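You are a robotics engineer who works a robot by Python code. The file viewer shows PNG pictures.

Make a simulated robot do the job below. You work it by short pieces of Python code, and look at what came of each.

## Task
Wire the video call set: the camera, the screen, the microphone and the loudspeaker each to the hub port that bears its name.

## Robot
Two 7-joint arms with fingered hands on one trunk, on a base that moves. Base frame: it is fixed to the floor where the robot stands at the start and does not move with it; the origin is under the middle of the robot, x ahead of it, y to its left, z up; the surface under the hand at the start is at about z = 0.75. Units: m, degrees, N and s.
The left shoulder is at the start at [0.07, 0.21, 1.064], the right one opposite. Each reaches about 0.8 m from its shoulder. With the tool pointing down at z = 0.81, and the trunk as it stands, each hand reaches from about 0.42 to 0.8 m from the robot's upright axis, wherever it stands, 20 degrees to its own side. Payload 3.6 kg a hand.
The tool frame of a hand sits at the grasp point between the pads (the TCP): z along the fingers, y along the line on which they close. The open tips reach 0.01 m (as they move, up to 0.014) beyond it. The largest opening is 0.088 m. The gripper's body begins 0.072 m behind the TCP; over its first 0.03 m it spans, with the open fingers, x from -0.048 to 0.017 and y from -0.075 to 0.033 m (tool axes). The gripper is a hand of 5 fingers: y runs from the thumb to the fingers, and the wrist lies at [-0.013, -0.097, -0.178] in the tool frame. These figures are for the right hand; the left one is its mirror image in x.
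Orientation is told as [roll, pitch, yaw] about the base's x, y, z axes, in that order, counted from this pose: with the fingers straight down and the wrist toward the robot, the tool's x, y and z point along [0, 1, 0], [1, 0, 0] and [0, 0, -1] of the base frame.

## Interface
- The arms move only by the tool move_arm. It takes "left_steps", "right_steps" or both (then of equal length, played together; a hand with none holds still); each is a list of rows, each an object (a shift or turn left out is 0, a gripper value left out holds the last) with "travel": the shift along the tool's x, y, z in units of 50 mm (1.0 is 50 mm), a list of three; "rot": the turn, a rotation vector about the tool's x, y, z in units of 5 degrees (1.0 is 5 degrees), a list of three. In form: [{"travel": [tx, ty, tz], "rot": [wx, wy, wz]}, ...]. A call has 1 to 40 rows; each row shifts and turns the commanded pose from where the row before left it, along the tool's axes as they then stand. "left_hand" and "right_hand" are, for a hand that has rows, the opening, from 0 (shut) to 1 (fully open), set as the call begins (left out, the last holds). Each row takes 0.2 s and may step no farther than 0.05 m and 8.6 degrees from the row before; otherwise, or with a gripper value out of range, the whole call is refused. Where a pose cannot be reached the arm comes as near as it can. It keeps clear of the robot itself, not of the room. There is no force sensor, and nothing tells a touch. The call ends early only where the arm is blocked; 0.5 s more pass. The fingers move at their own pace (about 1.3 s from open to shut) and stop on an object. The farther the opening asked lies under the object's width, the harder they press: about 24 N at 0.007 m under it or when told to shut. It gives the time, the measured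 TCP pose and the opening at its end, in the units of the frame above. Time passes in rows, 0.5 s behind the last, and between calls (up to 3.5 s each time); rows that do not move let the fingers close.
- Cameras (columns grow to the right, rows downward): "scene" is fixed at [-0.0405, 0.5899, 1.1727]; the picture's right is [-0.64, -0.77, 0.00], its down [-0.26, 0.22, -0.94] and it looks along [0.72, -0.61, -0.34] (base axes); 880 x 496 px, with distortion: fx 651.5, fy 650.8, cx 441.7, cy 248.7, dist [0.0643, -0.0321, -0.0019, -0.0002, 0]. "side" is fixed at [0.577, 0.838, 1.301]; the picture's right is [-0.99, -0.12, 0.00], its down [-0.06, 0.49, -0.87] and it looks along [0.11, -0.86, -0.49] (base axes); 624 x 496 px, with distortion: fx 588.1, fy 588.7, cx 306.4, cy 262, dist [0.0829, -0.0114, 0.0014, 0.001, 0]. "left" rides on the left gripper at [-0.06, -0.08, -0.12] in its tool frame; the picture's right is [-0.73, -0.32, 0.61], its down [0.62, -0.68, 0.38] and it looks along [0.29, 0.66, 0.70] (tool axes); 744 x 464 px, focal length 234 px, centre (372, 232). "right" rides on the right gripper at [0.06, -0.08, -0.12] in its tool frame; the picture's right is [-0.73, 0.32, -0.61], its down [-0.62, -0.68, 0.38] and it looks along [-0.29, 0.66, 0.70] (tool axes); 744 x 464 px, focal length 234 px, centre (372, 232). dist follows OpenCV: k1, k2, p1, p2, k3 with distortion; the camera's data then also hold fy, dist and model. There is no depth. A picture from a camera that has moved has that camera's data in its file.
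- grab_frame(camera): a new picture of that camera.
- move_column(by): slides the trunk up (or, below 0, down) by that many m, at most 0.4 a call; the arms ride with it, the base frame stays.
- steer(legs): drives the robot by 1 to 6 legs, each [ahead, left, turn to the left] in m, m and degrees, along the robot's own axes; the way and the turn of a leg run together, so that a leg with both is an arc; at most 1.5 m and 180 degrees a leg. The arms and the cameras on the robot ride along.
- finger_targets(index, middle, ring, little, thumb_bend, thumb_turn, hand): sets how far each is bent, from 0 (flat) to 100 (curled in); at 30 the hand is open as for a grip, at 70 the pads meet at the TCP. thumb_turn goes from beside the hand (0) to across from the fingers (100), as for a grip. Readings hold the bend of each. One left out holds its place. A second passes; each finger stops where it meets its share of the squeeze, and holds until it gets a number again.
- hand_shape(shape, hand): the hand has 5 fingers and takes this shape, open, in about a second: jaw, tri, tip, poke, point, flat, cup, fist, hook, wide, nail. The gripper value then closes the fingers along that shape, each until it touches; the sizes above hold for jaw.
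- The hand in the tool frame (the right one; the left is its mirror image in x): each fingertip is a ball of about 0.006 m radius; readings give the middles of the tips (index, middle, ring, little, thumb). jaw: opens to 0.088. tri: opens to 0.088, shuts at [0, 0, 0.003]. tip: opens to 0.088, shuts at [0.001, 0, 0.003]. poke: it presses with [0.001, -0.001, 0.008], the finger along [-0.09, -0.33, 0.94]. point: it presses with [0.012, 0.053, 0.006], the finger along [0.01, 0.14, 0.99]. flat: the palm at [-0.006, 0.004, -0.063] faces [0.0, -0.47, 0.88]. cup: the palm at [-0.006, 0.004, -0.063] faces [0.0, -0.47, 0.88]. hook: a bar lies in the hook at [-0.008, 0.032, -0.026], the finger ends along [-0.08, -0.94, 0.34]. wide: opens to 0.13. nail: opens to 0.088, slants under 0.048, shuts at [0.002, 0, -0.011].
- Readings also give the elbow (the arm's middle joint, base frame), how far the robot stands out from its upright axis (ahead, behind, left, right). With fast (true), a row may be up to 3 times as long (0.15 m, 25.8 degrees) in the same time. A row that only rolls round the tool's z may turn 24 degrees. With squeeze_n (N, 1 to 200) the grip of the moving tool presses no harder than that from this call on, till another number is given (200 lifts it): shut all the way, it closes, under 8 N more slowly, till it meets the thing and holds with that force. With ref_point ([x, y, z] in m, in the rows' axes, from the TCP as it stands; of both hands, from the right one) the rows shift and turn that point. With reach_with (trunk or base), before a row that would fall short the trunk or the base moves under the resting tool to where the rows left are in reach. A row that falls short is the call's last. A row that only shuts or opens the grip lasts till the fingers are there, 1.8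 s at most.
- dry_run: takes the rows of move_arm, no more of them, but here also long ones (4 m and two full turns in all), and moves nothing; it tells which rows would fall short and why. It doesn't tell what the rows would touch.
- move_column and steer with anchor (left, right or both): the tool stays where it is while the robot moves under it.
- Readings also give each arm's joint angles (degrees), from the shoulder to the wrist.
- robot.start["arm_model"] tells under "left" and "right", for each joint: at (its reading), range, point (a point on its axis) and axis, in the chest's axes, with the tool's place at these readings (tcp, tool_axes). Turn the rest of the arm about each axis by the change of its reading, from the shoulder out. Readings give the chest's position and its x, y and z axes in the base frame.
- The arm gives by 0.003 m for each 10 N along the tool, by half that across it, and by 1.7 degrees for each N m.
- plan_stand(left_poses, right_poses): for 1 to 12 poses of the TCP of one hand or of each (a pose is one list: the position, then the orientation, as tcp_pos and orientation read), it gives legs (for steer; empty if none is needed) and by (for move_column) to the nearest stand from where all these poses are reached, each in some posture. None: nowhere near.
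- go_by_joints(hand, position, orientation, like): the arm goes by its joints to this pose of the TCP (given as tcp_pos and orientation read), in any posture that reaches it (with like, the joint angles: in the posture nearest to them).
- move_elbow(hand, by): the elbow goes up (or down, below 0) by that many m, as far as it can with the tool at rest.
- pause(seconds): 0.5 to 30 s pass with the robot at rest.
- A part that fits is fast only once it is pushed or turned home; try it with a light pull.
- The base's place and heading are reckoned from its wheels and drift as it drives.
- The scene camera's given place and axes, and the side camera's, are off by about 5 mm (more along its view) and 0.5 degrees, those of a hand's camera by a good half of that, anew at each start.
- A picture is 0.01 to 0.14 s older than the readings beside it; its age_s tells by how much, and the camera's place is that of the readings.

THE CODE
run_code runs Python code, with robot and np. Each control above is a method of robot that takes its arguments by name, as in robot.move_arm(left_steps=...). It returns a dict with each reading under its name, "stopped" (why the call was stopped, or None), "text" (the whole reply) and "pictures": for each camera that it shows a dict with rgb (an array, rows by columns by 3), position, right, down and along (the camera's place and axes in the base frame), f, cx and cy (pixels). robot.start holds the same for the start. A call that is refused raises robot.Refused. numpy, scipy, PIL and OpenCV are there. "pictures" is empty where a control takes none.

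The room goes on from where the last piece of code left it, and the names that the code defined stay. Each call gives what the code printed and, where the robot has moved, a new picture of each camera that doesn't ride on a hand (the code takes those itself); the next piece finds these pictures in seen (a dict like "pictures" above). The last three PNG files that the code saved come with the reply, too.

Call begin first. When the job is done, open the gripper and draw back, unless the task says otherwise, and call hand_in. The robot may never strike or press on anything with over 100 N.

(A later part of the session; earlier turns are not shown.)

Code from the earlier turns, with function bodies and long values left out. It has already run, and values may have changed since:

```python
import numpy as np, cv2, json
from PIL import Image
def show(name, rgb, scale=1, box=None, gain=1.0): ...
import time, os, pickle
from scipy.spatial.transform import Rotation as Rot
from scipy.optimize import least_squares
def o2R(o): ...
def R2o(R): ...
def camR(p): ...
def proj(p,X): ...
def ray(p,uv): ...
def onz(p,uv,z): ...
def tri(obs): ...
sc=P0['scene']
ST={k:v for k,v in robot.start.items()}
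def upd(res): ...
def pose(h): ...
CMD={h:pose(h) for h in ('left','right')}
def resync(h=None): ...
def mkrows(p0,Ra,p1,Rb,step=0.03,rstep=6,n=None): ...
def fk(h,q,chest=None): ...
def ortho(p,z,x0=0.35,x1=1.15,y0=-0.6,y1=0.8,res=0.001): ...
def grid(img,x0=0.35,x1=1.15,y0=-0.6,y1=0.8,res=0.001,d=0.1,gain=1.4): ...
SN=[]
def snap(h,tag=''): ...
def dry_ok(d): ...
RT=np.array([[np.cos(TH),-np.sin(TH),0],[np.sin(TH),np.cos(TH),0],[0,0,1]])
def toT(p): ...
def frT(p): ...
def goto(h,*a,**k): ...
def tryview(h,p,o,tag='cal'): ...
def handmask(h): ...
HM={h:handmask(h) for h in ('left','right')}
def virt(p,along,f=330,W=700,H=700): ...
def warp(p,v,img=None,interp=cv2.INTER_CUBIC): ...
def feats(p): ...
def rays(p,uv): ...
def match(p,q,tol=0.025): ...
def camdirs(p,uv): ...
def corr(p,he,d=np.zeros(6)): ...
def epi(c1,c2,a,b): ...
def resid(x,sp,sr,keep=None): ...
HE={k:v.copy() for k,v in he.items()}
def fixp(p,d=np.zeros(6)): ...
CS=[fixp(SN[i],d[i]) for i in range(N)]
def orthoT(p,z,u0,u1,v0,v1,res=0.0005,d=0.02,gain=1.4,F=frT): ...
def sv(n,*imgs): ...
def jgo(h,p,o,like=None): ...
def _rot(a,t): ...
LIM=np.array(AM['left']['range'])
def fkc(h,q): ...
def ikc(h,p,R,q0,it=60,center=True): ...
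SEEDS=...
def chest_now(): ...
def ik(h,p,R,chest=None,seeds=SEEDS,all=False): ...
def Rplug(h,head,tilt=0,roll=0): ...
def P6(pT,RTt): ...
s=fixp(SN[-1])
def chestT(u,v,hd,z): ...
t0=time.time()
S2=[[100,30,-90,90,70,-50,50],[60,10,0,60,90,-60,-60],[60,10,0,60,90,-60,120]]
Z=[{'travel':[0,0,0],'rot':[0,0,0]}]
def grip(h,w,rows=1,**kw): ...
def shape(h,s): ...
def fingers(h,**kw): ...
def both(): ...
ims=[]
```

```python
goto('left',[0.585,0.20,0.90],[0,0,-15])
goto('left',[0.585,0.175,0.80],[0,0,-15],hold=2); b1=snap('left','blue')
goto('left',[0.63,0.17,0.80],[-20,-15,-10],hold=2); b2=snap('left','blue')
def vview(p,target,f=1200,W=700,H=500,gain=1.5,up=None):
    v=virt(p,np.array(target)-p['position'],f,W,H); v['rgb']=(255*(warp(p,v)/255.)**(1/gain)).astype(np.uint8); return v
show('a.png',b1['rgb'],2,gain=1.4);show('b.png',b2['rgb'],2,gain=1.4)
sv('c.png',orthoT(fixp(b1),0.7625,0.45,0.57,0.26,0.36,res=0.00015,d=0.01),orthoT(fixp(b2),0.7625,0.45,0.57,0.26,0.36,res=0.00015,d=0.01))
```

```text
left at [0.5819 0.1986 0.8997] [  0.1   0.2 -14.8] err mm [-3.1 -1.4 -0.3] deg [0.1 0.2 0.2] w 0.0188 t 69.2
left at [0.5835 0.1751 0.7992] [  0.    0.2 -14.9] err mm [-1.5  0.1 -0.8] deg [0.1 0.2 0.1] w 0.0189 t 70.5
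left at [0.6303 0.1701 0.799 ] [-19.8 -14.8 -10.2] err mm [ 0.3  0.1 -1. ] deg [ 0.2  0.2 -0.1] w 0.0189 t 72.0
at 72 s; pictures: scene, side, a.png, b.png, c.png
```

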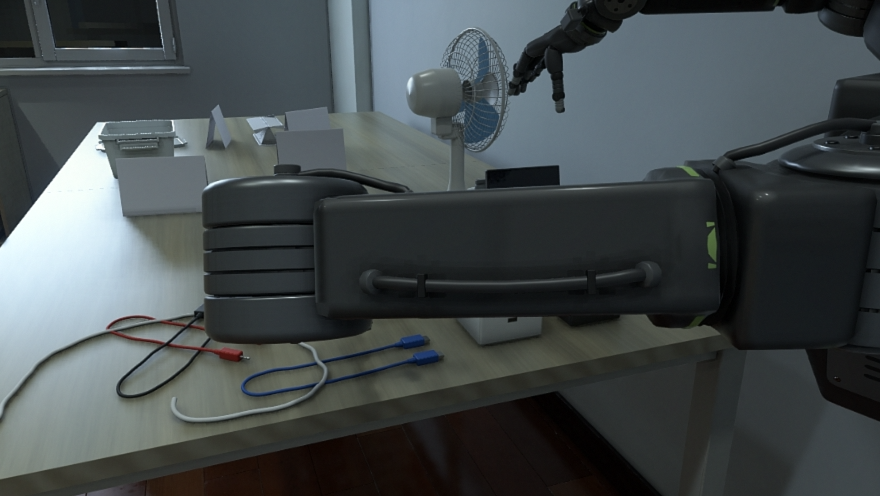

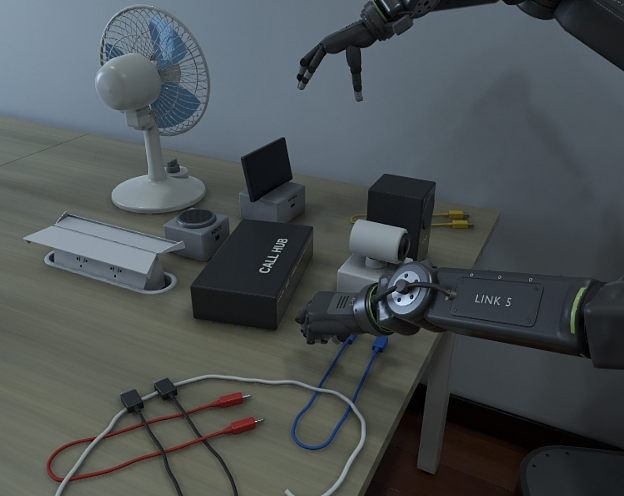

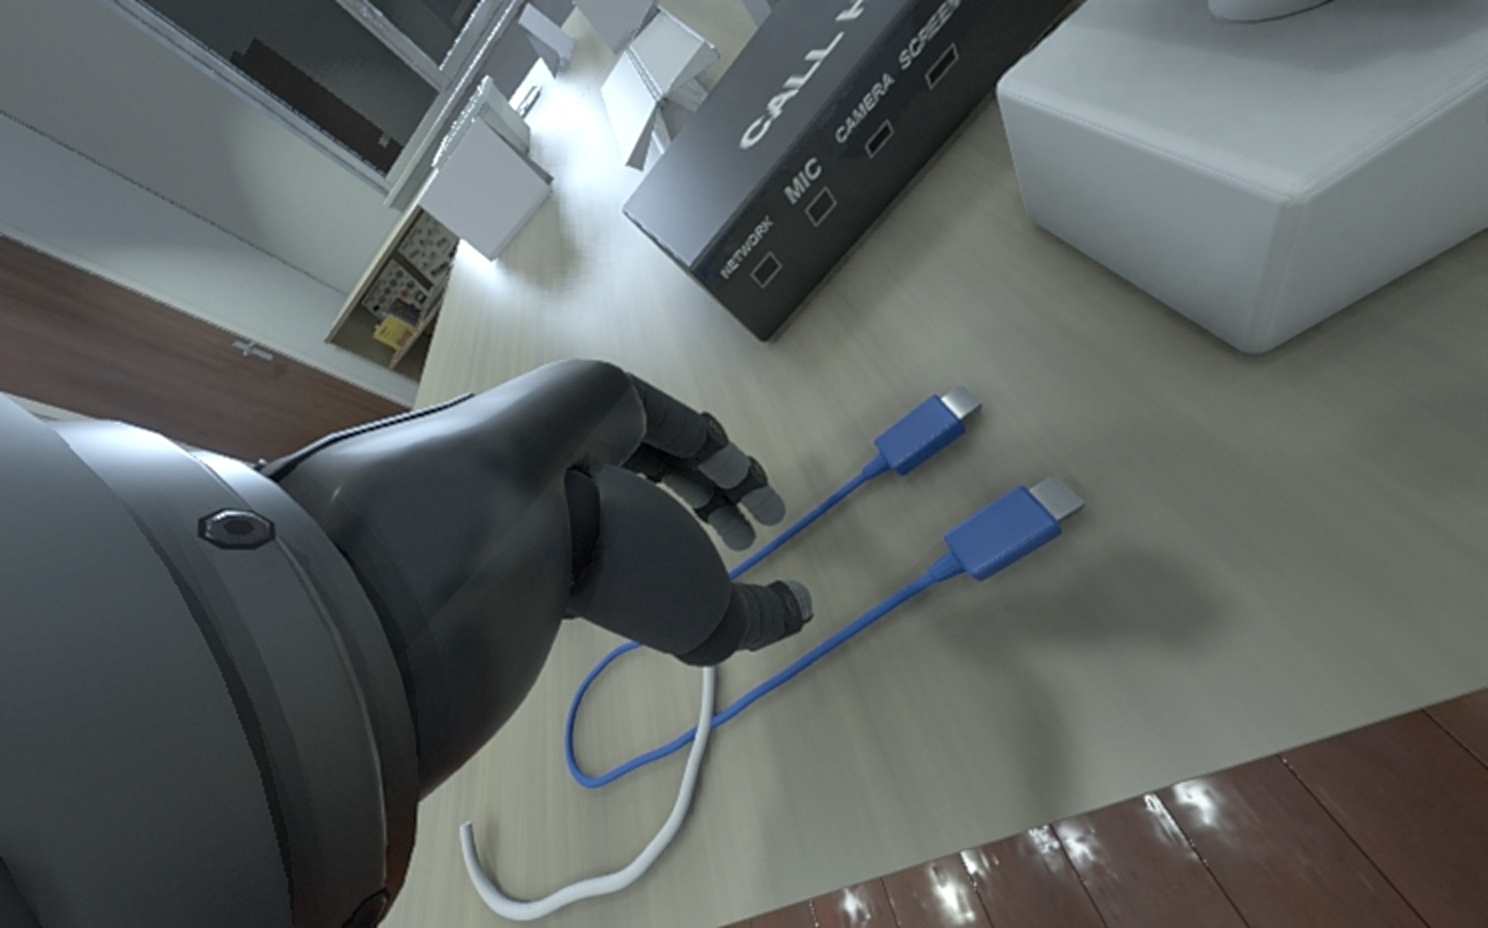

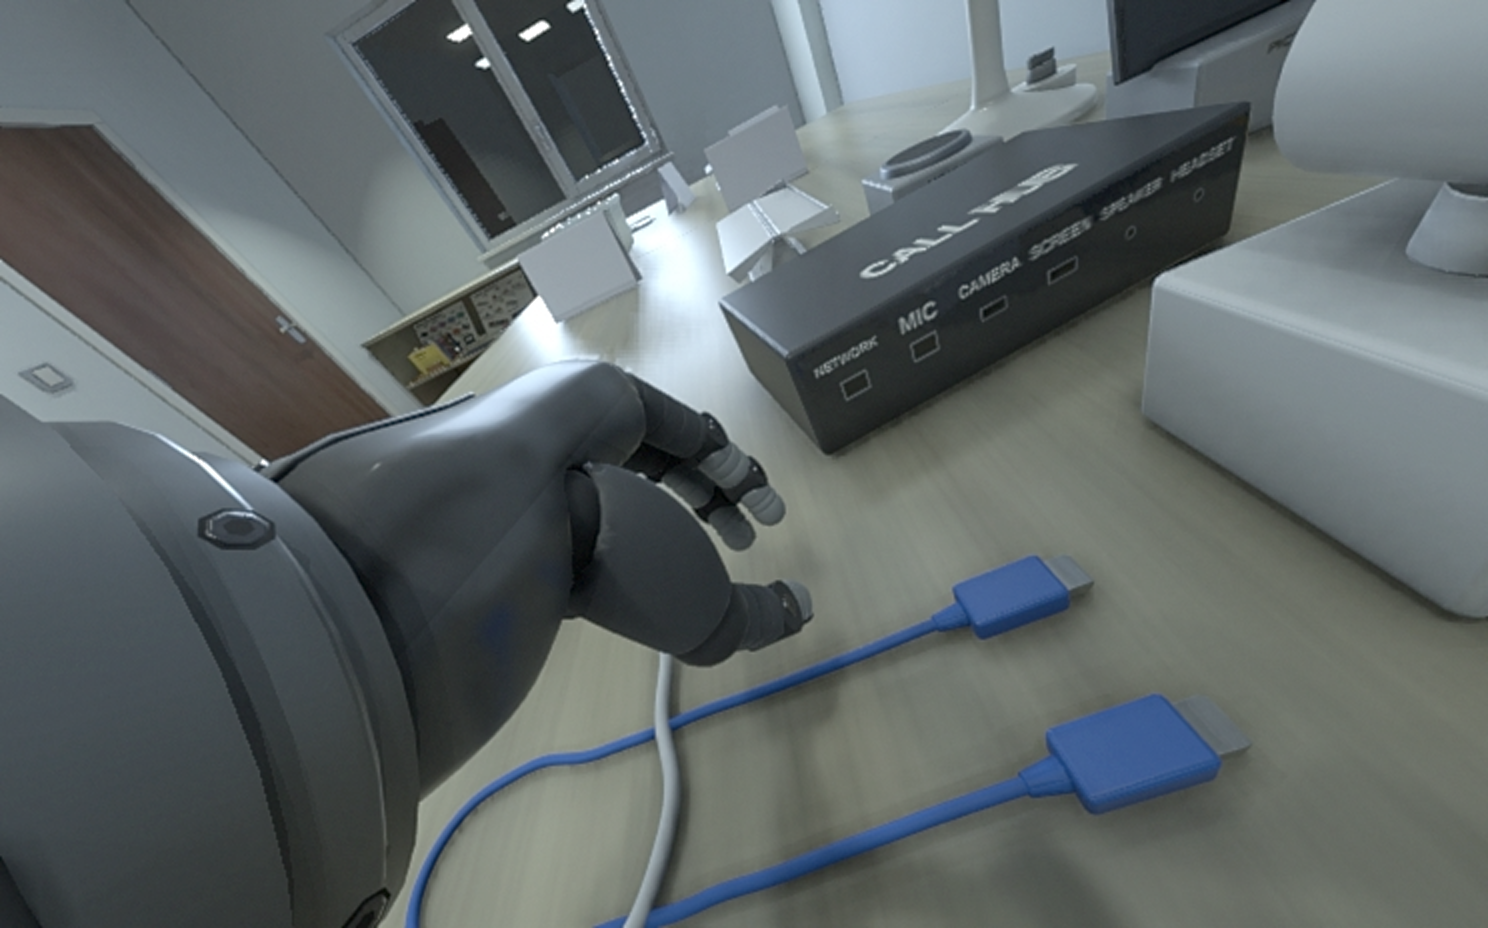

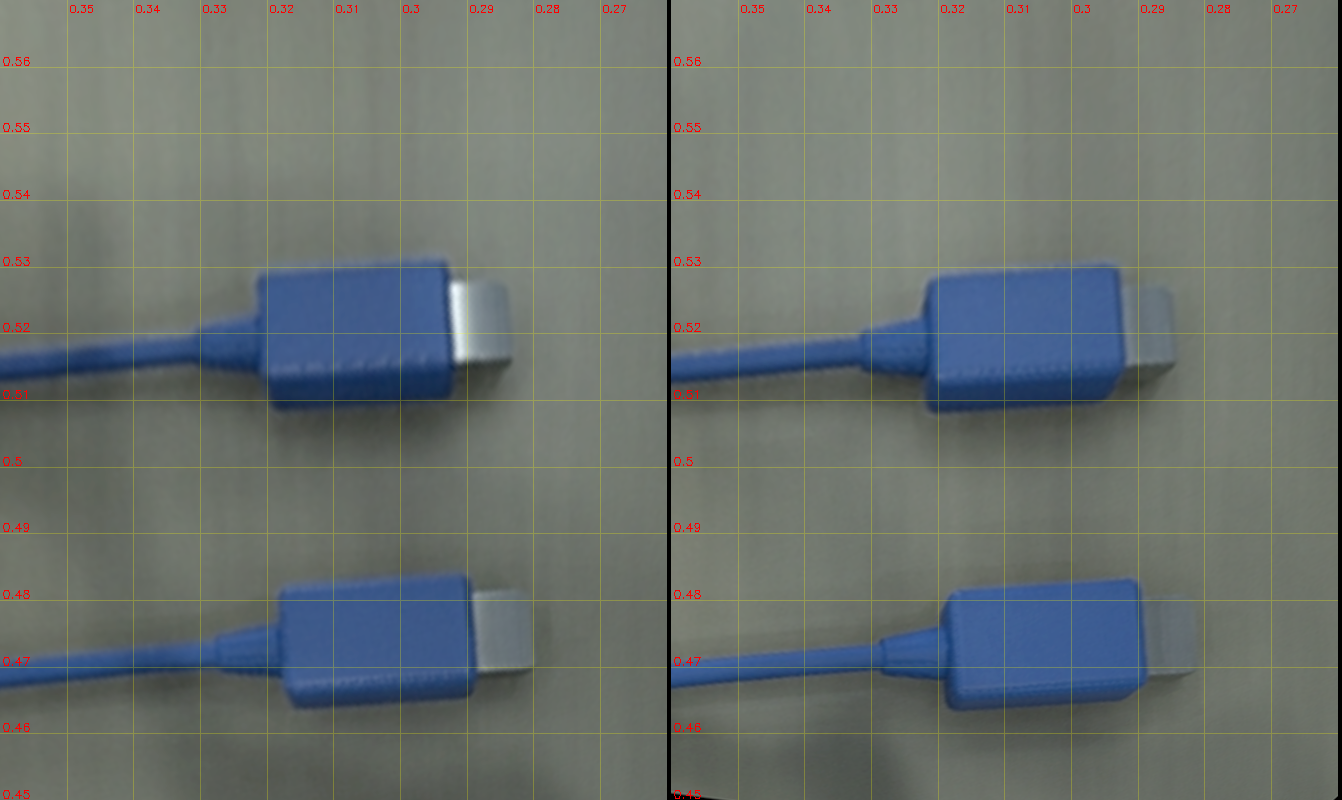

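```python
from scipy.ndimage import map_coordinates, gaussian_filter
def toTp(p):
    """corrected picture in the table frame"""
    q=dict(p)
    for k in ('position','right','down','along'): q[k]=toT(p[k])
    return q
TS=[toTp(c) for c in CS]+[toTp(fixp(s)) for s in SN[len(CS):]]
def Rz(a): return Rot.from_euler('z',a,degrees=True).as_matrix()
def box_edges(lo,hi,r=0.0):
    """edges: (a,b,n1,n2) in the object's frame"""
    E=[];lo=np.array(lo,float);hi=np.array(hi,float);I=np.eye(3)
    for ax in range(3):
        i,j=[k for k in range(3) if k!=ax]
        for si in (-1,1):
            for sj in (-1,1):
                a=lo.copy();b=lo.copy();b[ax]=hi[ax]
                a[i]=b[i]=hi[i] if si>0 else lo[i]; a[j]=b[j]=hi[j] if sj>0 else lo[j]
                E.append((a,b,si*I[i],sj*I[j],r))
    return E
def vis_edges(p,E,t,R):
    out=[];c=R.T@(p['position']-t)
    for k,(a,b,n1,n2,r) in enumerate(E):
        m=(a+b)/2;v1=(c-m)@n1>0;v2=(c-m)@n2>0
        if v1 or v2: out.append((k,v1 and v2))
    return out
def edge_pts(p,e,t,R,s):
    a,b,n1,n2,r=e;X=a+np.outer(s,b-a)
    if r>0:
        c=R.T@(p['position']-t);X0=X-r*(n1+n2);d=c-X0.mean(0);d2=np.array([d@n1,d@n2]);d2/=np.linalg.norm(d2)
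        if d2[0]>0 and d2[1]>0: n=(n1+n2)/np.sqrt(2)
        elif d2[0]>0: n=-d2[1]*n1+d2[0]*n2
        else: n=d2[1]*n1-d2[0]*n2
        X=X0+r*n
    return X@R.T+t
def draw(v,E,t,R,col=(0,255,0),img=None):
    img=v['rgb'] if img is None else img
    for k,inner in vis_edges(v,E,t,R):
        X=edge_pts(v,E[k],t,R,np.array([0,1.]))
        if ((X-v['position'])@v['along']).min()<0.02: continue
        uv=np.round(proj(v,X)*16).astype(int); cv2.line(img,tuple(map(int,uv[0])),tuple(map(int,uv[1])),col,1,cv2.LINE_AA,4)
    return img
def face(p,t,R,y0,y1,z0,z1,res=0.0002,gain=1.8,x=0,d=0.01):
    ys=np.arange(y1,y0,-res);zs=np.arange(z1,z0,-res);Zz,Y=np.meshgrid(zs,ys,indexing='ij')
    uv=proj(p,np.c_[np.full(Y.size,x),Y.ravel(),Zz.ravel()]@R.T+t).astype(np.float32)
    img=cv2.remap(p['rgb'],uv[:,0].reshape(Y.shape),uv[:,1].reshape(Y.shape),cv2.INTER_CUBIC); img=(255*(img/255.)**(1/gain)).astype(np.uint8).copy()
    for y in np.arange(np.ceil(y0/d)*d,y1,d):
        u=int(round((y1-y)/res));cv2.line(img,(u,0),(u,8),(255,255,0),1);cv2.putText(img,'%d'%round(y*1000),(u+2,18),0,0.35,(255,80,80),1)
    for z in np.arange(np.ceil(z0/d)*d,z1,d):
        u=int(round((z1-z)/res));cv2.line(img,(0,u),(8,u),(255,255,0),1);cv2.putText(img,'%d'%round(z*1000),(10,u+3),0,0.35,(255,80,80),1)
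    return img
ZT=0.7515
hub_t=np.array([0.6605,0.2245,ZT]);hub_R=Rz(13)
Image.fromarray(np.vstack([face(TS[i],hub_t,hub_R,-0.13,0.13,-0.005,0.07) for i in (16,15,12)])).save('a.png')
```

```text
at 72 s; pictures: a.png
```

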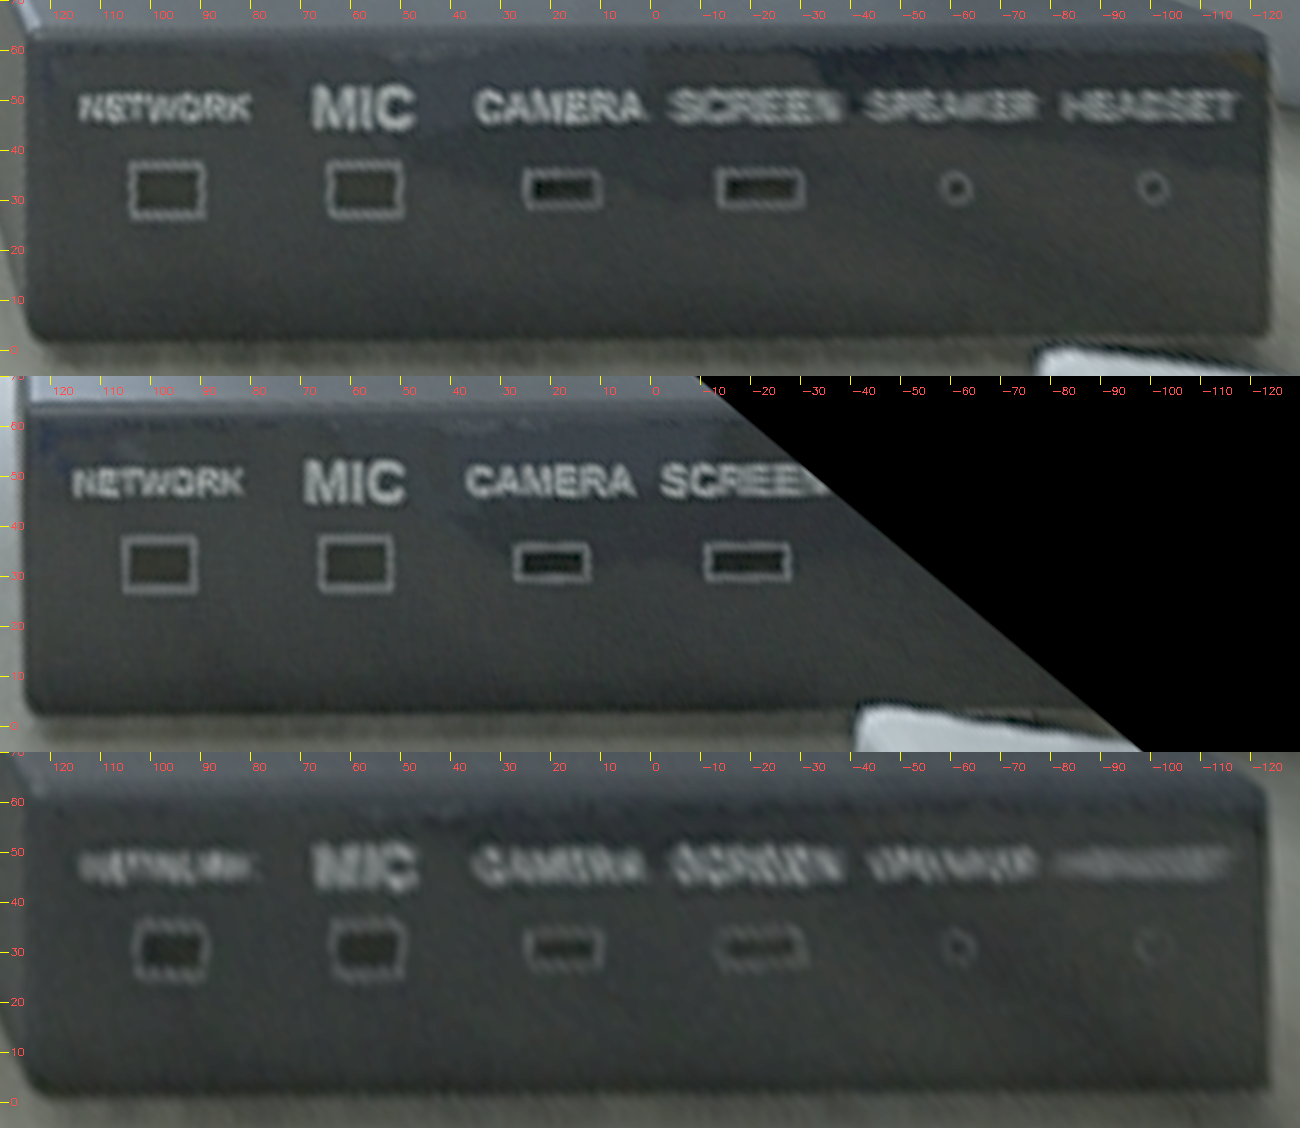

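```python
def overlay(p,objs,target,f=900,W=640,H=480,gain=1.5):
    v=vview(p,target,f,W,H,gain)
    for E,t,R in objs: draw(v,E,t,R)
    return v['rgb']
def find_edges(p,E,t,R,rng=4,sp=4,inner=True,mask=None,thr=3,occ=None):
    """returns list of (edge index, s, measured uv, normal)"""
    if 'g' not in p: p['g']=[gaussian_filter((255*(p['rgb'][...,c]/255.)**0.7),0.5) for c in range(3)]
    out=[];H,W=p['rgb'].shape[:2]
    for k,inn in vis_edges(p,E,t,R):
        if inn and not inner: continue
        X=edge_pts(p,E[k],t,R,np.array([0,1.]))
        if ((X-p['position'])@p['along']).min()<0.02: continue
        e2=proj(p,X);L=np.linalg.norm(e2[1]-e2[0])
        if L<4: continue
        m=min(0.25,max(0.06,2/L)); s=np.linspace(m,1-m,int(np.clip(L/sp,3,30))); X=edge_pts(p,E[k],t,R,s); uv=proj(p,X)
        d=(e2[1]-e2[0])/L;n=np.array([-d[1],d[0]]);o=np.arange(-rng-1,rng+1.01,0.25)
        for si,u,Xi in zip(s,uv,X):
            if not(6<u[0]<W-6 and 6<u[1]<H-6): continue
            if mask is not None and mask[int(u[1]),int(u[0])]==0: continue
            if occ is not None and occ(p,Xi): continue
            pts=u+o[:,None,None]*n+np.array([-1,0,1])[None,:,None]*d
            pr=np.array([map_coordinates(g,[pts[...,1],pts[...,0]],order=1).mean(1) for g in p['g']])
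            gr=np.linalg.norm(pr[:,4:]-pr[:,:-4],axis=0); oo=o[2:-2]
            w=gr*np.exp(-0.5*(oo/(rng*0.9))**2); j=w[1:-1].argmax()+1
            while 1<j<len(gr)-2 and gr[j+1]>gr[j]: j+=1
            while 1<j<len(gr)-2 and gr[j-1]>gr[j]: j-=1
            if gr[j]<thr or j<=1 or j>=len(gr)-2: continue
            a,b,c=gr[j-1:j+2];off=oo[j]+0.25*0.5*(a-c)/(a-2*b+c-1e-9)
            out.append((k,si,u+off*n,n,min(1,gr[j]/15)*(0.5 if inn else 1)))
    return out
def edge_res(p,E,t,R,M):
    if not M: return np.zeros(0)
    r=np.zeros(len(M));ks=np.array([m[0] for m in M])
    for k in set(ks):
        ix=np.where(ks==k)[0];uv=np.atleast_2d(proj(p,edge_pts(p,E[k],t,R,np.array([M[i][1] for i in ix]))))
        r[ix]=np.sum((uv-np.array([M[i][2] for i in ix]))*M[ix[0]][3],1)*np.array([M[i][4] for i in ix])
    return r
def rob(e,s=0.4): e=e/s; return np.sign(e)*np.sqrt(2*np.log1p(e*e/2))
def fitobj(ps,model,x0,sig,rngs=(5,3,2),inner=True,masks=True,occ=None,verbose=True):
    x0=np.array(x0,float);sig=np.array(sig,float);x=x0.copy()
    for rng in rngs:
        Ms=[find_edges(p,*model(x),rng=rng,inner=inner,mask=HM.get(p.get('cam')) if masks else None,occ=occ) for p in ps]
        def f(z):
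            m=model(x0+z*sig); return np.r_[rob(np.concatenate([edge_res(p,*m,M) for p,M in zip(ps,Ms)]),0.25*rng),z]
        s=least_squares(f,(x-x0)/sig,diff_step=None); x=x0+s.x*sig
    e=np.concatenate([edge_res(p,*model(x),M) for p,M in zip(ps,Ms)])
    if verbose: print('fit',x,'n',len(e),'med',np.median(abs(e)).round(2))
    return x
def devmodel(x,r=0.003):   # u,v (front-face middle), yaw, depth, width, ztop, zbot
    return box_edges([0,-x[4]/2,x[6]],[x[3],x[4]/2,x[5]],r),np.array([x[0],x[1],0]),Rz(x[2])
sg=[.01,.01,3,.01,.01,.01,.003]
DEV={}
DEV['hub']=fitobj([TS[i] for i in (0,1,2,3,4,5,6,8,9,10,11,12,15,16)],devmodel,[0.6605,0.2245,13,0.135,0.248,0.8165,0.754],sg)
DEV['mic']=fitobj([TS[i] for i in (2,3,5,6,9,10,11,12)],devmodel,[0.85,0.178,0,0.085,0.085,0.8165,0.754],sg)
DEV['cam']=fitobj([TS[i] for i in (0,1,2,4,11,12,14,15,16)],devmodel,[0.485,0.175,0,0.10,0.092,0.8165,0.754],sg)
DEV['scr']=fitobj([TS[i] for i in (2,3,5,7,8,9,11,12,14)],devmodel,[0.80,-0.015,-3,0.09,0.10,0.8165,0.754],sg)
DEV['spk']=fitobj([TS[i] for i in (1,2,11,12,14)],devmodel,[0.495,0.04,0,0.10,0.08,0.895,0.754],sg,rngs=(10,6,4,2))
O=[devmodel(x) for x in DEV.values()]
sv('a.png',overlay(TS[2],O,[0.68,0.12,0.78],450,760,700),overlay(TS[11],O,[0.66,0.15,0.8],600,760,700))
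```

```text
fit [ 0.6581  0.2249 13.2369  0.1378  0.2484  0.8163  0.7536] n 1895 med 0.19
fit [0.8542 0.1771 0.8968 0.0901 0.0893 0.8115 0.7593] n 461 med 0.33
fit [0.4845 0.1766 0.3381 0.0996 0.0948 0.8124 0.7542] n 881 med 0.25
fit [ 0.7975 -0.018  -4.0956  0.099   0.109   0.8109  0.7544] n 475 med 0.2
fit [0.4941 0.0361 1.5337 0.0997 0.0842 0.8994 0.7522] n 412 med 0.22
at 72 s; pictures: a.png
```

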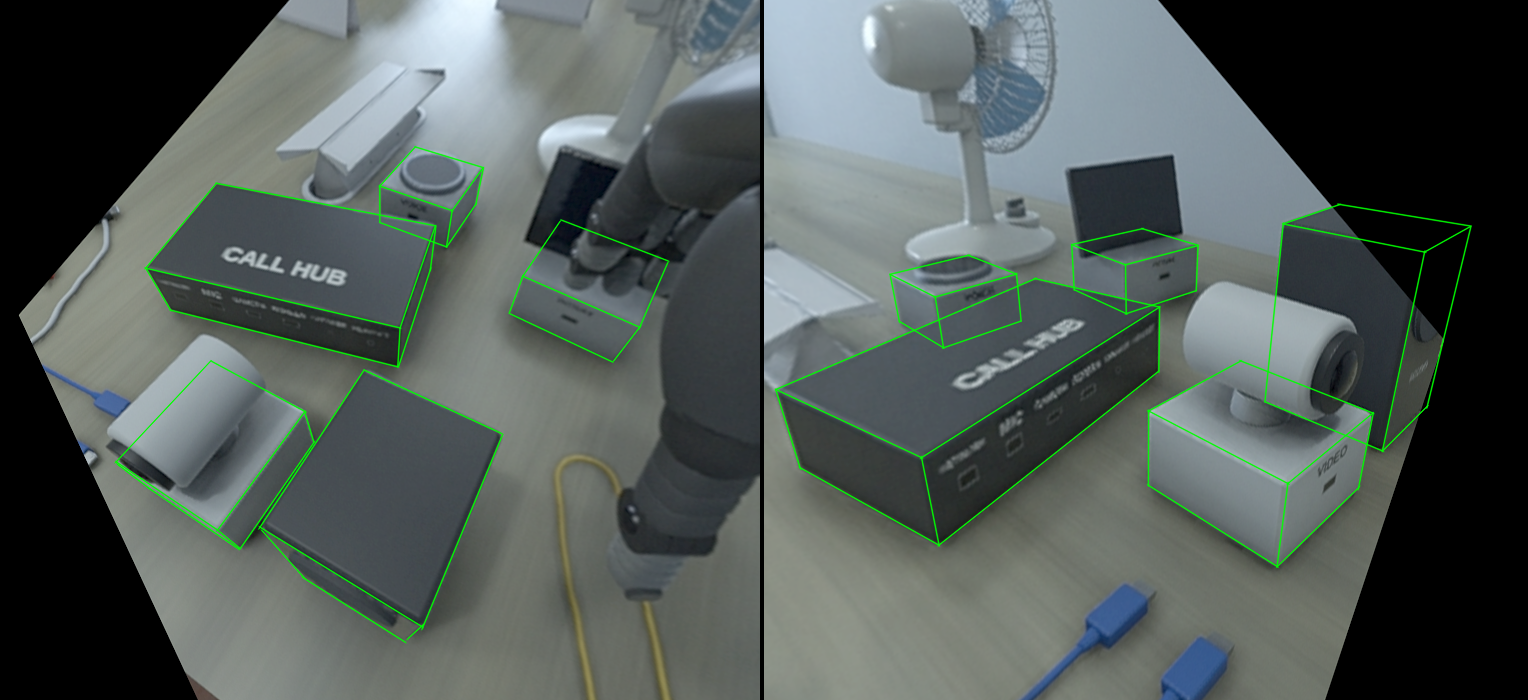

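```python
DEV0={k:v.copy() for k,v in DEV.items()}
def plug_edges(L,W,H,nl,nw,nh):
    # origin: middle of the body's front face; x toward the nose
    E=box_edges([-L,-W/2,-H/2],[0,W/2,H/2],0.0015)
    E+=[e for e in box_edges([0,-nw/2,-nh/2],[nl,nw/2,nh/2]) if not(abs(e[0][0])<1e-9 and abs(e[1][0])<1e-9)]
    return E
def pm_free(x): return plug_edges(*x[4:10]),np.array(x[:3]),Rz(x[3])
sgp=[.003,.003,.002,3,.002,.002,.002,.002,.001,.001]
ps=[TS[i] for i in (1,4,8,11,12,15,16)]
xb1=fitobj(ps,pm_free,[0.523,0.293,0.7575,-86,.029,.0165,.010,.010,.012,.0045],sgp,rngs=(4,2,1.5),inner=False)
xb2=fitobj(ps,pm_free,[0.476,0.290,0.7575,-86,.029,.0165,.010,.010,.012,.0045],sgp,rngs=(4,2,1.5),inner=False)
O=[pm_free(xb1),pm_free(xb2)]
sv('a.png',*[overlay(TS[i],O,[0.50,0.30,0.757],f,500,500) for i,f in ((16,800),(15,1000),(8,1500))])
def dframe(k): x=DEV[k]; return np.array([x[0],x[1],0]),Rz(x[2])
sv('b.png',face(TS[11],*dframe('cam'),-.035,.035,.755,.815),face(TS[3],*dframe('mic'),-.035,.035,.755,.815),face(TS[3],*dframe('scr'),-.035,.035,.755,.815),face(TS[11],*dframe('spk'),-.035,.035,.755,.815))
```

```text
fit [  0.5238   0.2919   0.7569 -85.3139   0.0292   0.0163   0.0104   0.0087   0.0118   0.0017] n 258 med 0.29
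fit [  0.476    0.2886   0.757  -85.5033   0.0292   0.0169   0.0098   0.0091   0.0119   0.0008] n 335 med 0.34
at 72 s; pictures: a.png, b.png
```

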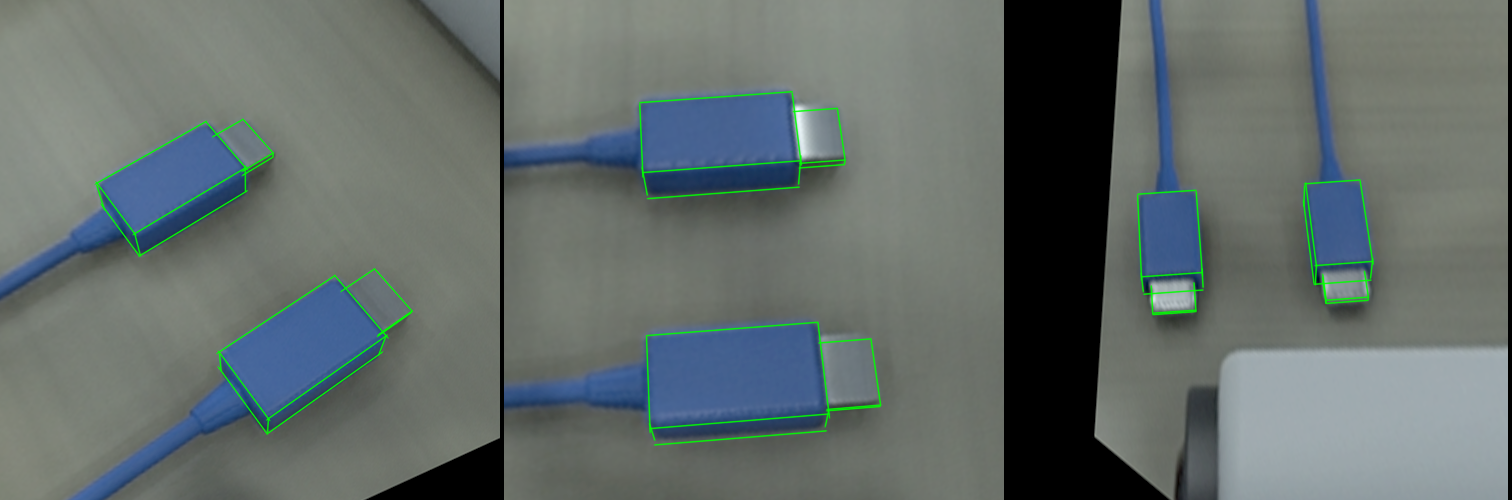

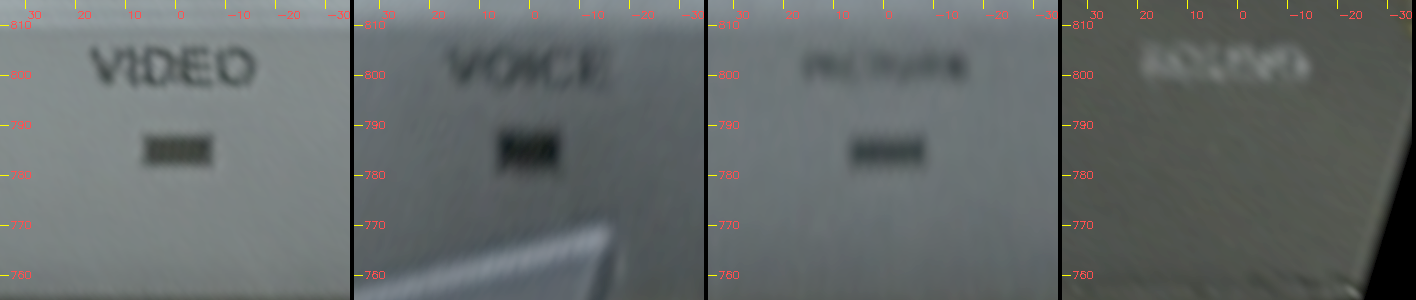

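```python
ident=lambda X:X
sv('a.png',face(TS[11],np.array([0,0.1766,0]),Rz(-90),0.45,0.62,0.75,0.92,res=0.0004,gain=1.4,d=0.02),face(TS[14],np.array([0,0.1766,0]),Rz(-90),0.45,0.62,0.75,0.92,res=0.0004,gain=1.4,d=0.02),
   face(TS[11],np.array([0,0.05,0]),Rz(-90),0.76,0.93,0.78,0.95,res=0.0004,gain=1.4,d=0.02))
print('panel corners',tri([(TS[3],(306,125)),(TS[11],(439,102.5)),(TS[8],(458,320))]),tri([(TS[3],(273.5,171.5)),(TS[11],(464,130)),(TS[8],(424,357.5))]),tri([(TS[3],(345,236)),(TS[11],(504,86)),(TS[8],(503,445))]),tri([(TS[3],(384,203)),(TS[11],(480,57.5))]))
sv('b.png',orthoT(TS[13],0.757,0.42,0.80,0.45,0.90,res=0.0005,d=0.05,F=ident),orthoT(TS[2],0.757,0.42,0.80,-0.25,0.0,res=0.0005,d=0.05,F=ident))
```

```text
panel corners (array([0.8737, 0.0483, 0.8977]), array([ 0.3,  0.5, -0.3, -0.3, -0.5, -0.5])) (array([0.8521, 0.0503, 0.8095]), array([ 0.6, -0.6,  1. , -0.1, -0.6, -0.1])) (array([ 0.8411, -0.0959,  0.8112]), array([ 0.2, -0.5, -0.2, -0.2, -0.4,  0.5])) (array([ 0.8618, -0.0977,  0.8995]), array([-0.2,  0.8, -1.3, -0.2]))
at 72 s; pictures: a.png, b.png
```

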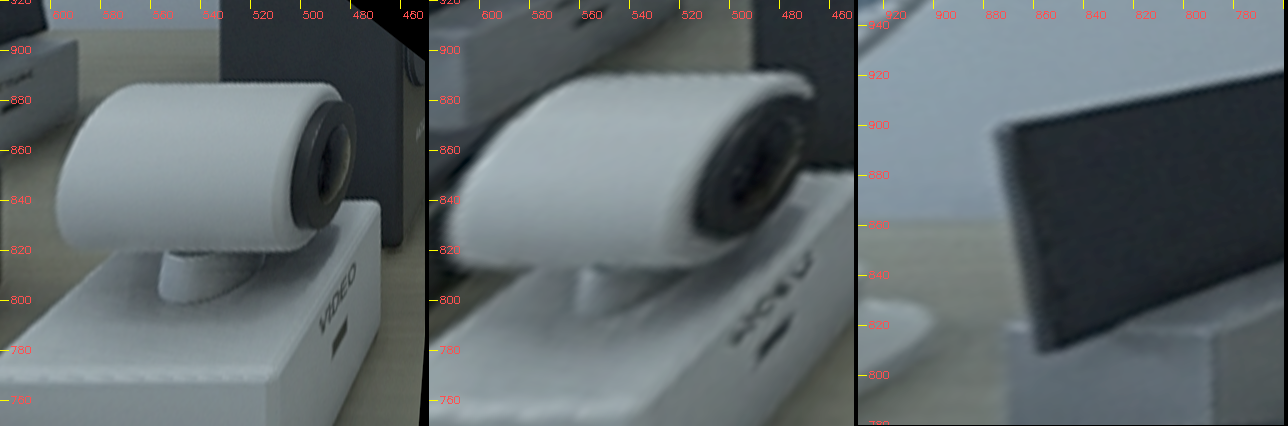

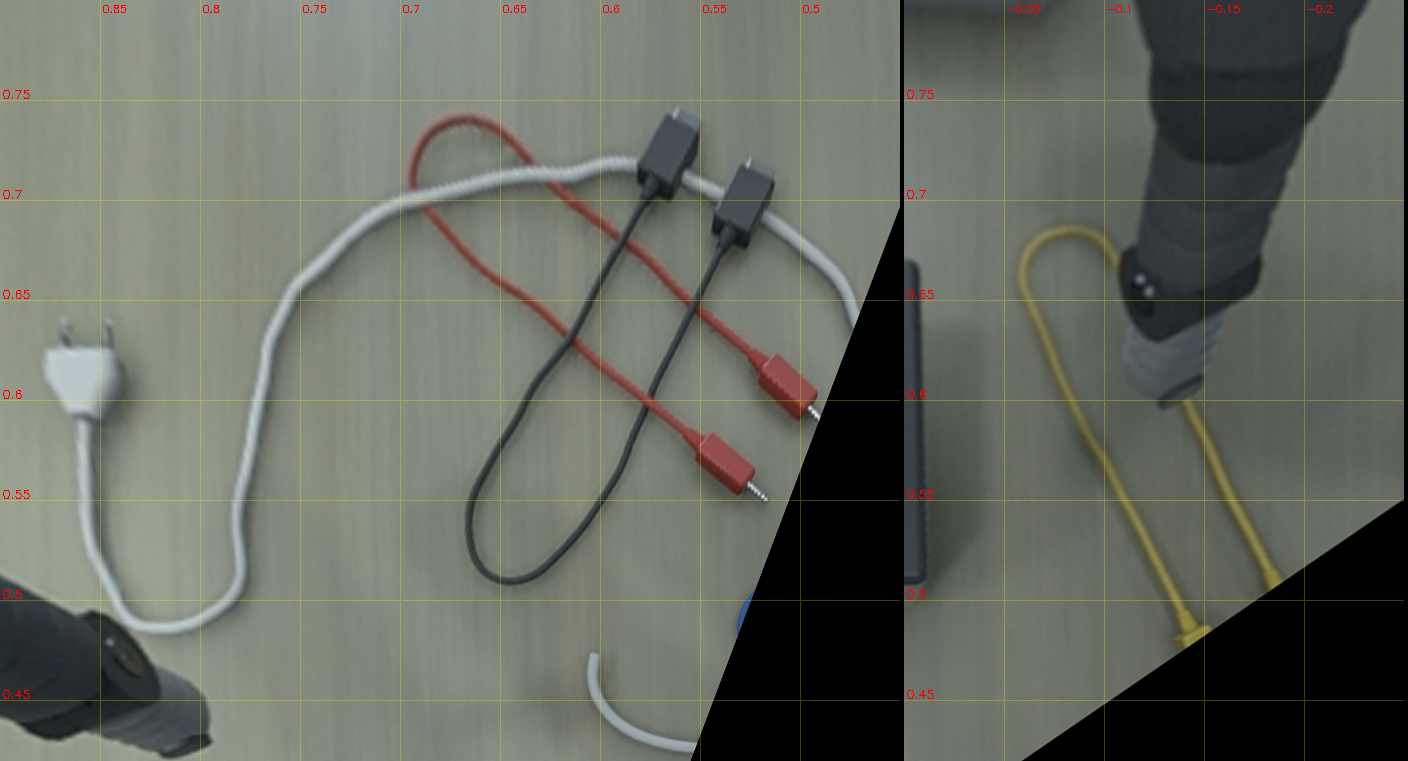

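```python
ZT=0.752
OFF={'R':RT.T.copy(),'t':np.zeros(3)}     # table-frame point = R @ base point + t
def b2w(p): return np.array(p)@OFF['R'].T+OFF['t']
def w2b(p): return (np.array(p)-OFF['t'])@OFF['R']
def wpose(h): p,R=pose(h); return b2w(p),OFF['R']@R
def wcmd(h): p,R=CMD[h]; return b2w(p),OFF['R']@R
def wchest(): c,C=chest_now(); return b2w(c),OFF['R']@C
def wpic(p):
    q=fixp(p) if p.get('cam') in HE else dict(p)
    q['position']=b2w(q['position'])
    for k in ('right','down','along'): q[k]=OFF['R']@q[k]
    return q
def wsnap(h,tag=''):
    s=snap(h,tag); q=wpic(s); q['tool']=wpose(h) if h in HE else None; q['cmd']=wcmd(h) if h in HE else None
    if h in HE: q['tips']=np.array(ST[h+'_fingertips'])
    return q
def heading(h,R):
    x=R[:,0]*(1 if h=='right' else -1); return np.degrees(np.arctan2(x[1],x[0]))
def sd_box(X,t,R,lo,hi):
    Y=(X-t)@R;c=(np.array(lo)+hi)/2;q=np.abs(Y-c)-(np.array(hi)-c)
    return np.linalg.norm(np.maximum(q,0),axis=1)+np.minimum(q.max(1),0)
def sd_cyl(X,t,R,c,ax,r,hl):
    Y=(X-t)@R-c;a=np.abs(Y[:,ax])-hl;rr=np.linalg.norm(np.delete(Y,ax,1),axis=1)-r
    return np.hypot(np.maximum(a,0),np.maximum(rr,0))+np.minimum(np.maximum(a,rr),0)
def envd(X):
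    I=np.eye(3);O=np.zeros(3);D={}
    for k,x in DEV.items(): D[k]=sd_box(X,*dframe(k),[0,-x[4]/2,ZT],[x[3],x[4]/2,x[5]])
    D['barrel']=sd_cyl(X,*dframe('cam'),[0.05,0,0.853],0,0.03,0.046)
    D['cone']=sd_cyl(X,*dframe('spk'),[0,0,0.858],0,0.035,0.006)
    D['grille']=sd_cyl(X,*dframe('mic'),[0.045,0,0.815],2,0.036,0.008)
    D['panel']=sd_box(X,*dframe('scr'),[0.047,-0.075,0.81],[0.08,0.075,0.902])
    D['table']=sd_box(X,O,I,[0.398,-0.285,0.70],[3,0.915,ZT])
    D['wall']=X[:,1]+0.445
    D['popup']=sd_box(X,O,I,[0.845,0.255,ZT],[1.15,0.37,0.83])
    D['fanbase']=sd_cyl(X,O,I,[1.13,0.0,0.77],2,0.12,0.04)
    D['fanhead']=np.linalg.norm(X-[1.15,-0.03,1.10],axis=1)-0.19
    return D
def seg(a,b,r0,r1,n): return [np.r_[np.array(a)+(np.array(b)-a)*s,r0+(r1-r0)*s] for s in np.linspace(0,1,n)]
def hand_spheres(h,tips=None):
    tips=np.array(ST[h+'_fingertips'] if tips is None else tips,float).copy(); S=[];N=[]
    if h=='left': tips[:,0]*=-1
    def add(n,l): S.extend(l);N.extend([n]*len(l))
    for i,(nm,kx,kz) in enumerate((('index',.009,-.066),('middle',-.007,-.066),('ring',-.023,-.066),('little',-.038,-.068))):
        t=tips[i];k=np.array([kx,0.018,kz])
        if t[2]<-0.03:
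            pip=np.array([kx,0.024,kz+0.038]);dip=np.array([kx,0.002,kz+0.038])
        else:
            pip=np.array([(kx+t[0])/2,0.026+0.35*t[1],-0.033+min(0,t[2])*0.5]);dip=t+(pip-t)*0.42+[0,0.002,0.001]
        add(nm,seg(t,dip,.006,.007,3)+seg(dip,pip,.007,.008,3)+seg(pip,k,.008,.010,4))
    t=tips[4];ip=t+[0,-0.012+0.25*min(0.035,-t[1]-0.015),-0.017];mc=np.array([0.002,-0.036+0.3*(t[1]+0.015),-0.048])
    add('thumb',seg(t,ip,.006,.008,3)+seg(ip,mc,.008,.012,4)+seg(mc,[0,-0.04,-0.085],.012,.017,3))
    for x in (0.003,-0.015,-0.033): add('palm',seg([x,0.014,-0.072],[x,-0.045,-0.11],.014,.017,5))
    add('flange',seg([-0.013,-0.066,-0.137],[-0.013,-0.097,-0.178],.043,.052,3))
    add('hcam',[np.r_[0.063,-0.087,-0.128,0.021]]+seg([0.06,-0.09,-0.135],[0.02,-0.075,-0.15],.012,.012,3))
    S=np.array(S)
    if h=='left': S[:,0]*=-1
    return S,np.array(N)
def clearance(h,p,R,q=None,tips=None,chest=None):
    S,Nn=hand_spheres(h,tips);X=S[:,:3]@R.T+p;r=S[:,3]
    if q is not None:
        pts=fk(h,q,chest or wchest())[2]
        A=np.array(seg(pts[5],pts[3],.052,.065,7)+seg(pts[3],pts[1],.07,.065,5))
        X=np.vstack([X,A[:,:3]]);r=np.r_[r,A[:,3]];Nn=np.r_[Nn,['forearm']*7,['upper']*5]
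    return {k:(float((d-r).min()),str(Nn[(d-r).argmin()])) for k,d in envd(X).items()}
def fmtc(c,lim=0.03): return ', '.join('%s-%s %.0f'%(k,v[1],v[0]*1000) for k,v in sorted(c.items(),key=lambda a:a[1][0]) if v[0]<lim)
def pathclear(h,p0,Ra,p1,Rb,n=None,tips=None):
    rv=Rot.from_matrix(Ra.T@Rb).as_rotvec();n=n or int(3+np.linalg.norm(p1-p0)/0.01+np.linalg.norm(rv)/0.08)
    q=np.array(ST[h+'_joint angles']);c,Cx=wchest();best={}
    for s in np.linspace(0,1,n)[1:]:
        p=p0+(p1-p0)*s;R=Ra@Rot.from_rotvec(rv*s).as_matrix()
        q,e,m=ikc(h,Cx.T@(p-c),Cx.T@R,q,it=8,center=False)
        for k,v in clearance(h,p,R,q,tips).items():
            if k not in best or v[0]<best[k][0]: best[k]=v
    return best
def mv(h,p=None,R=None,d=None,minc=0.004,ignore=(),step=0.02,rstep=5,hold=1,quiet=False,**kw):
    """straight move in the table frame, checked for clearance"""
    p0,Ra=wcmd(h); p=p0 if p is None else np.array(p,float); R=Ra if R is None else R
    if d is not None: p=p+np.array(d)
    c=pathclear(h,p0,Ra,p,R)
    bad={k:v for k,v in c.items() if v[0]<(0.03 if k=='wall' else minc) and k not in ignore}
    if bad: print('CLEARANCE',fmtc(c)); raise RuntimeError('clearance')
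    n=int(max(1,np.ceil(np.linalg.norm(p-p0)/step),np.ceil(np.degrees(Rot.from_matrix(Ra.T@R).magnitude())/rstep)))
    r=goto(h,w2b(p),OFF['R'].T@R,n=min(n,40-hold),hold=hold,quiet=True,**kw)
    m,Rm=wpose(h);q=np.array(ST[h+'_joint angles'])
    if not quiet: print('%s at %s hd %.1f err %s %s marg %.0f | %s'%(h,m,heading(h,Rm),np.round((m-p)*1000,1),np.degrees(Rot.from_matrix(Rm@R.T).as_rotvec()).round(1),min((q-LIM[:,0]).min(),(LIM[:,1]-q).min()),fmtc(clearance(h,m,Rm,q),0.02)))
    return r
def wj(h,p,R,like=None):
    if like is None:
        m,like=ik(h,p,R,wchest(),seeds=[ST[h+'_joint angles']]+SEEDS); print('ik margin',round(m))
        like=np.clip(like,LIM[:,0],LIM[:,1])
    jgo(h,w2b(p),OFF['R'].T@R,like)
def stand():
    x,y,hd=ST['robot x, y, heading'];p=b2w([x,y,0]);return np.array([p[0],p[1],hd+np.degrees(np.arctan2(OFF['R'][1,0],OFF['R'][0,0]))])
for h in CMD: print(h,wpose(h)[0],fmtc(clearance(h,*wpose(h),ST[h+'_joint angles']),0.12))
print(stand())
v=wpic(dict(seen['side'],cam='side')); img=cv2.resize(v['rgb'],None,fx=3,fy=3,interpolation=cv2.INTER_CUBIC)
S,_=hand_spheres('left');p,R=wpose('left')
for s in S:
    X=R@s[:3]+p;uv=proj(v,X)*3+1;cv2.circle(img,tuple(int(a) for a in uv),int(3*v['f']*s[3]/((X-v['position'])@v['along'])),(0,255,0),1)
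Image.fromarray(img[650:1150,800:1600]).save('a.png')
```

```text
left [0.5341 0.3754 0.799 ] table-thumb 34, hub-index 74
right [0.6829 0.0543 1.053 ] 
[ 0.0009 -0.0025 19.8   ]
at 72 s; pictures: a.png
```

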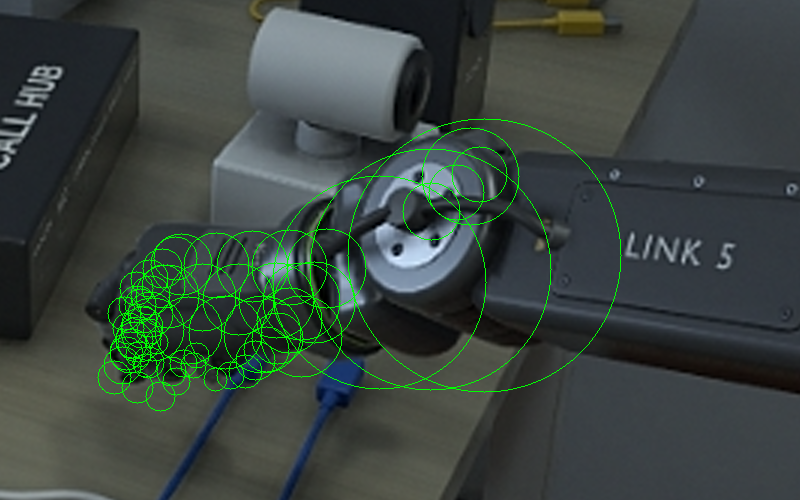

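```python
import inspect
_hs=hand_spheres
def hand_spheres(h,tips=None):
    S,Nn=_hs(h,tips); S[Nn=='flange',3]=[.036,.040,.048]; return S,Nn
mv('left',[0.50,0.42,0.98],Rplug('left',-90,0))
def margins(h,poses,u,v,hd,z): return [int(ik(h,p,R,chestT(u,v,hd,z),SEEDS[:1]+S2[1:])[0]) for p,R in poses]
poses=[([0.535,0.177,0.853],Rplug('right',180)),([0.50,0.177,0.853],Rplug('right',180)),([0.9,0.177,0.80],Rplug('right',90)),([0.925,0.155,0.80],Rplug('right',115)),
       ([0.475,-0.15,0.762],Rplug('right',25)),([0.56,-0.12,0.762],Rplug('right',25)),([0.6,0.0,1.05],Rplug('right',50))]
for st in ((0.15,0.22,0,1.1),(0.22,0.25,0,1.15),(0.22,0.3,10,1.15),(0.22,0.3,-15,1.15),(0.15,0.35,0,1.15),(0.25,0.35,20,1.15)):
    print(st,margins('right',poses,*st))
```

```text
left at [0.5006 0.4192 0.9783] hd -90.2 err [ 0.6 -0.8 -1.7] [-0.3  0.1 -0.2] marg 29 | 
(0.15, 0.22, 0, 1.1) [22, 15, -99, -99, -4, -2, 3]
(0.22, 0.25, 0, 1.15) [10, 3, 32, 35, 0, 0, -1]
(0.22, 0.3, 10, 1.15) [3, -3, 32, 44, 10, 7, -5]
(0.22, 0.3, -15, 1.15) [21, 14, -99, -99, 3, 4, 8]
(0.15, 0.35, 0, 1.15) [25, 18, -99, -99, 16, 11, -6]
(0.25, 0.35, 20, 1.15) [-3, -8, 32, 47, 15, 17, -9]
at 75 s; pictures: scene, side
```

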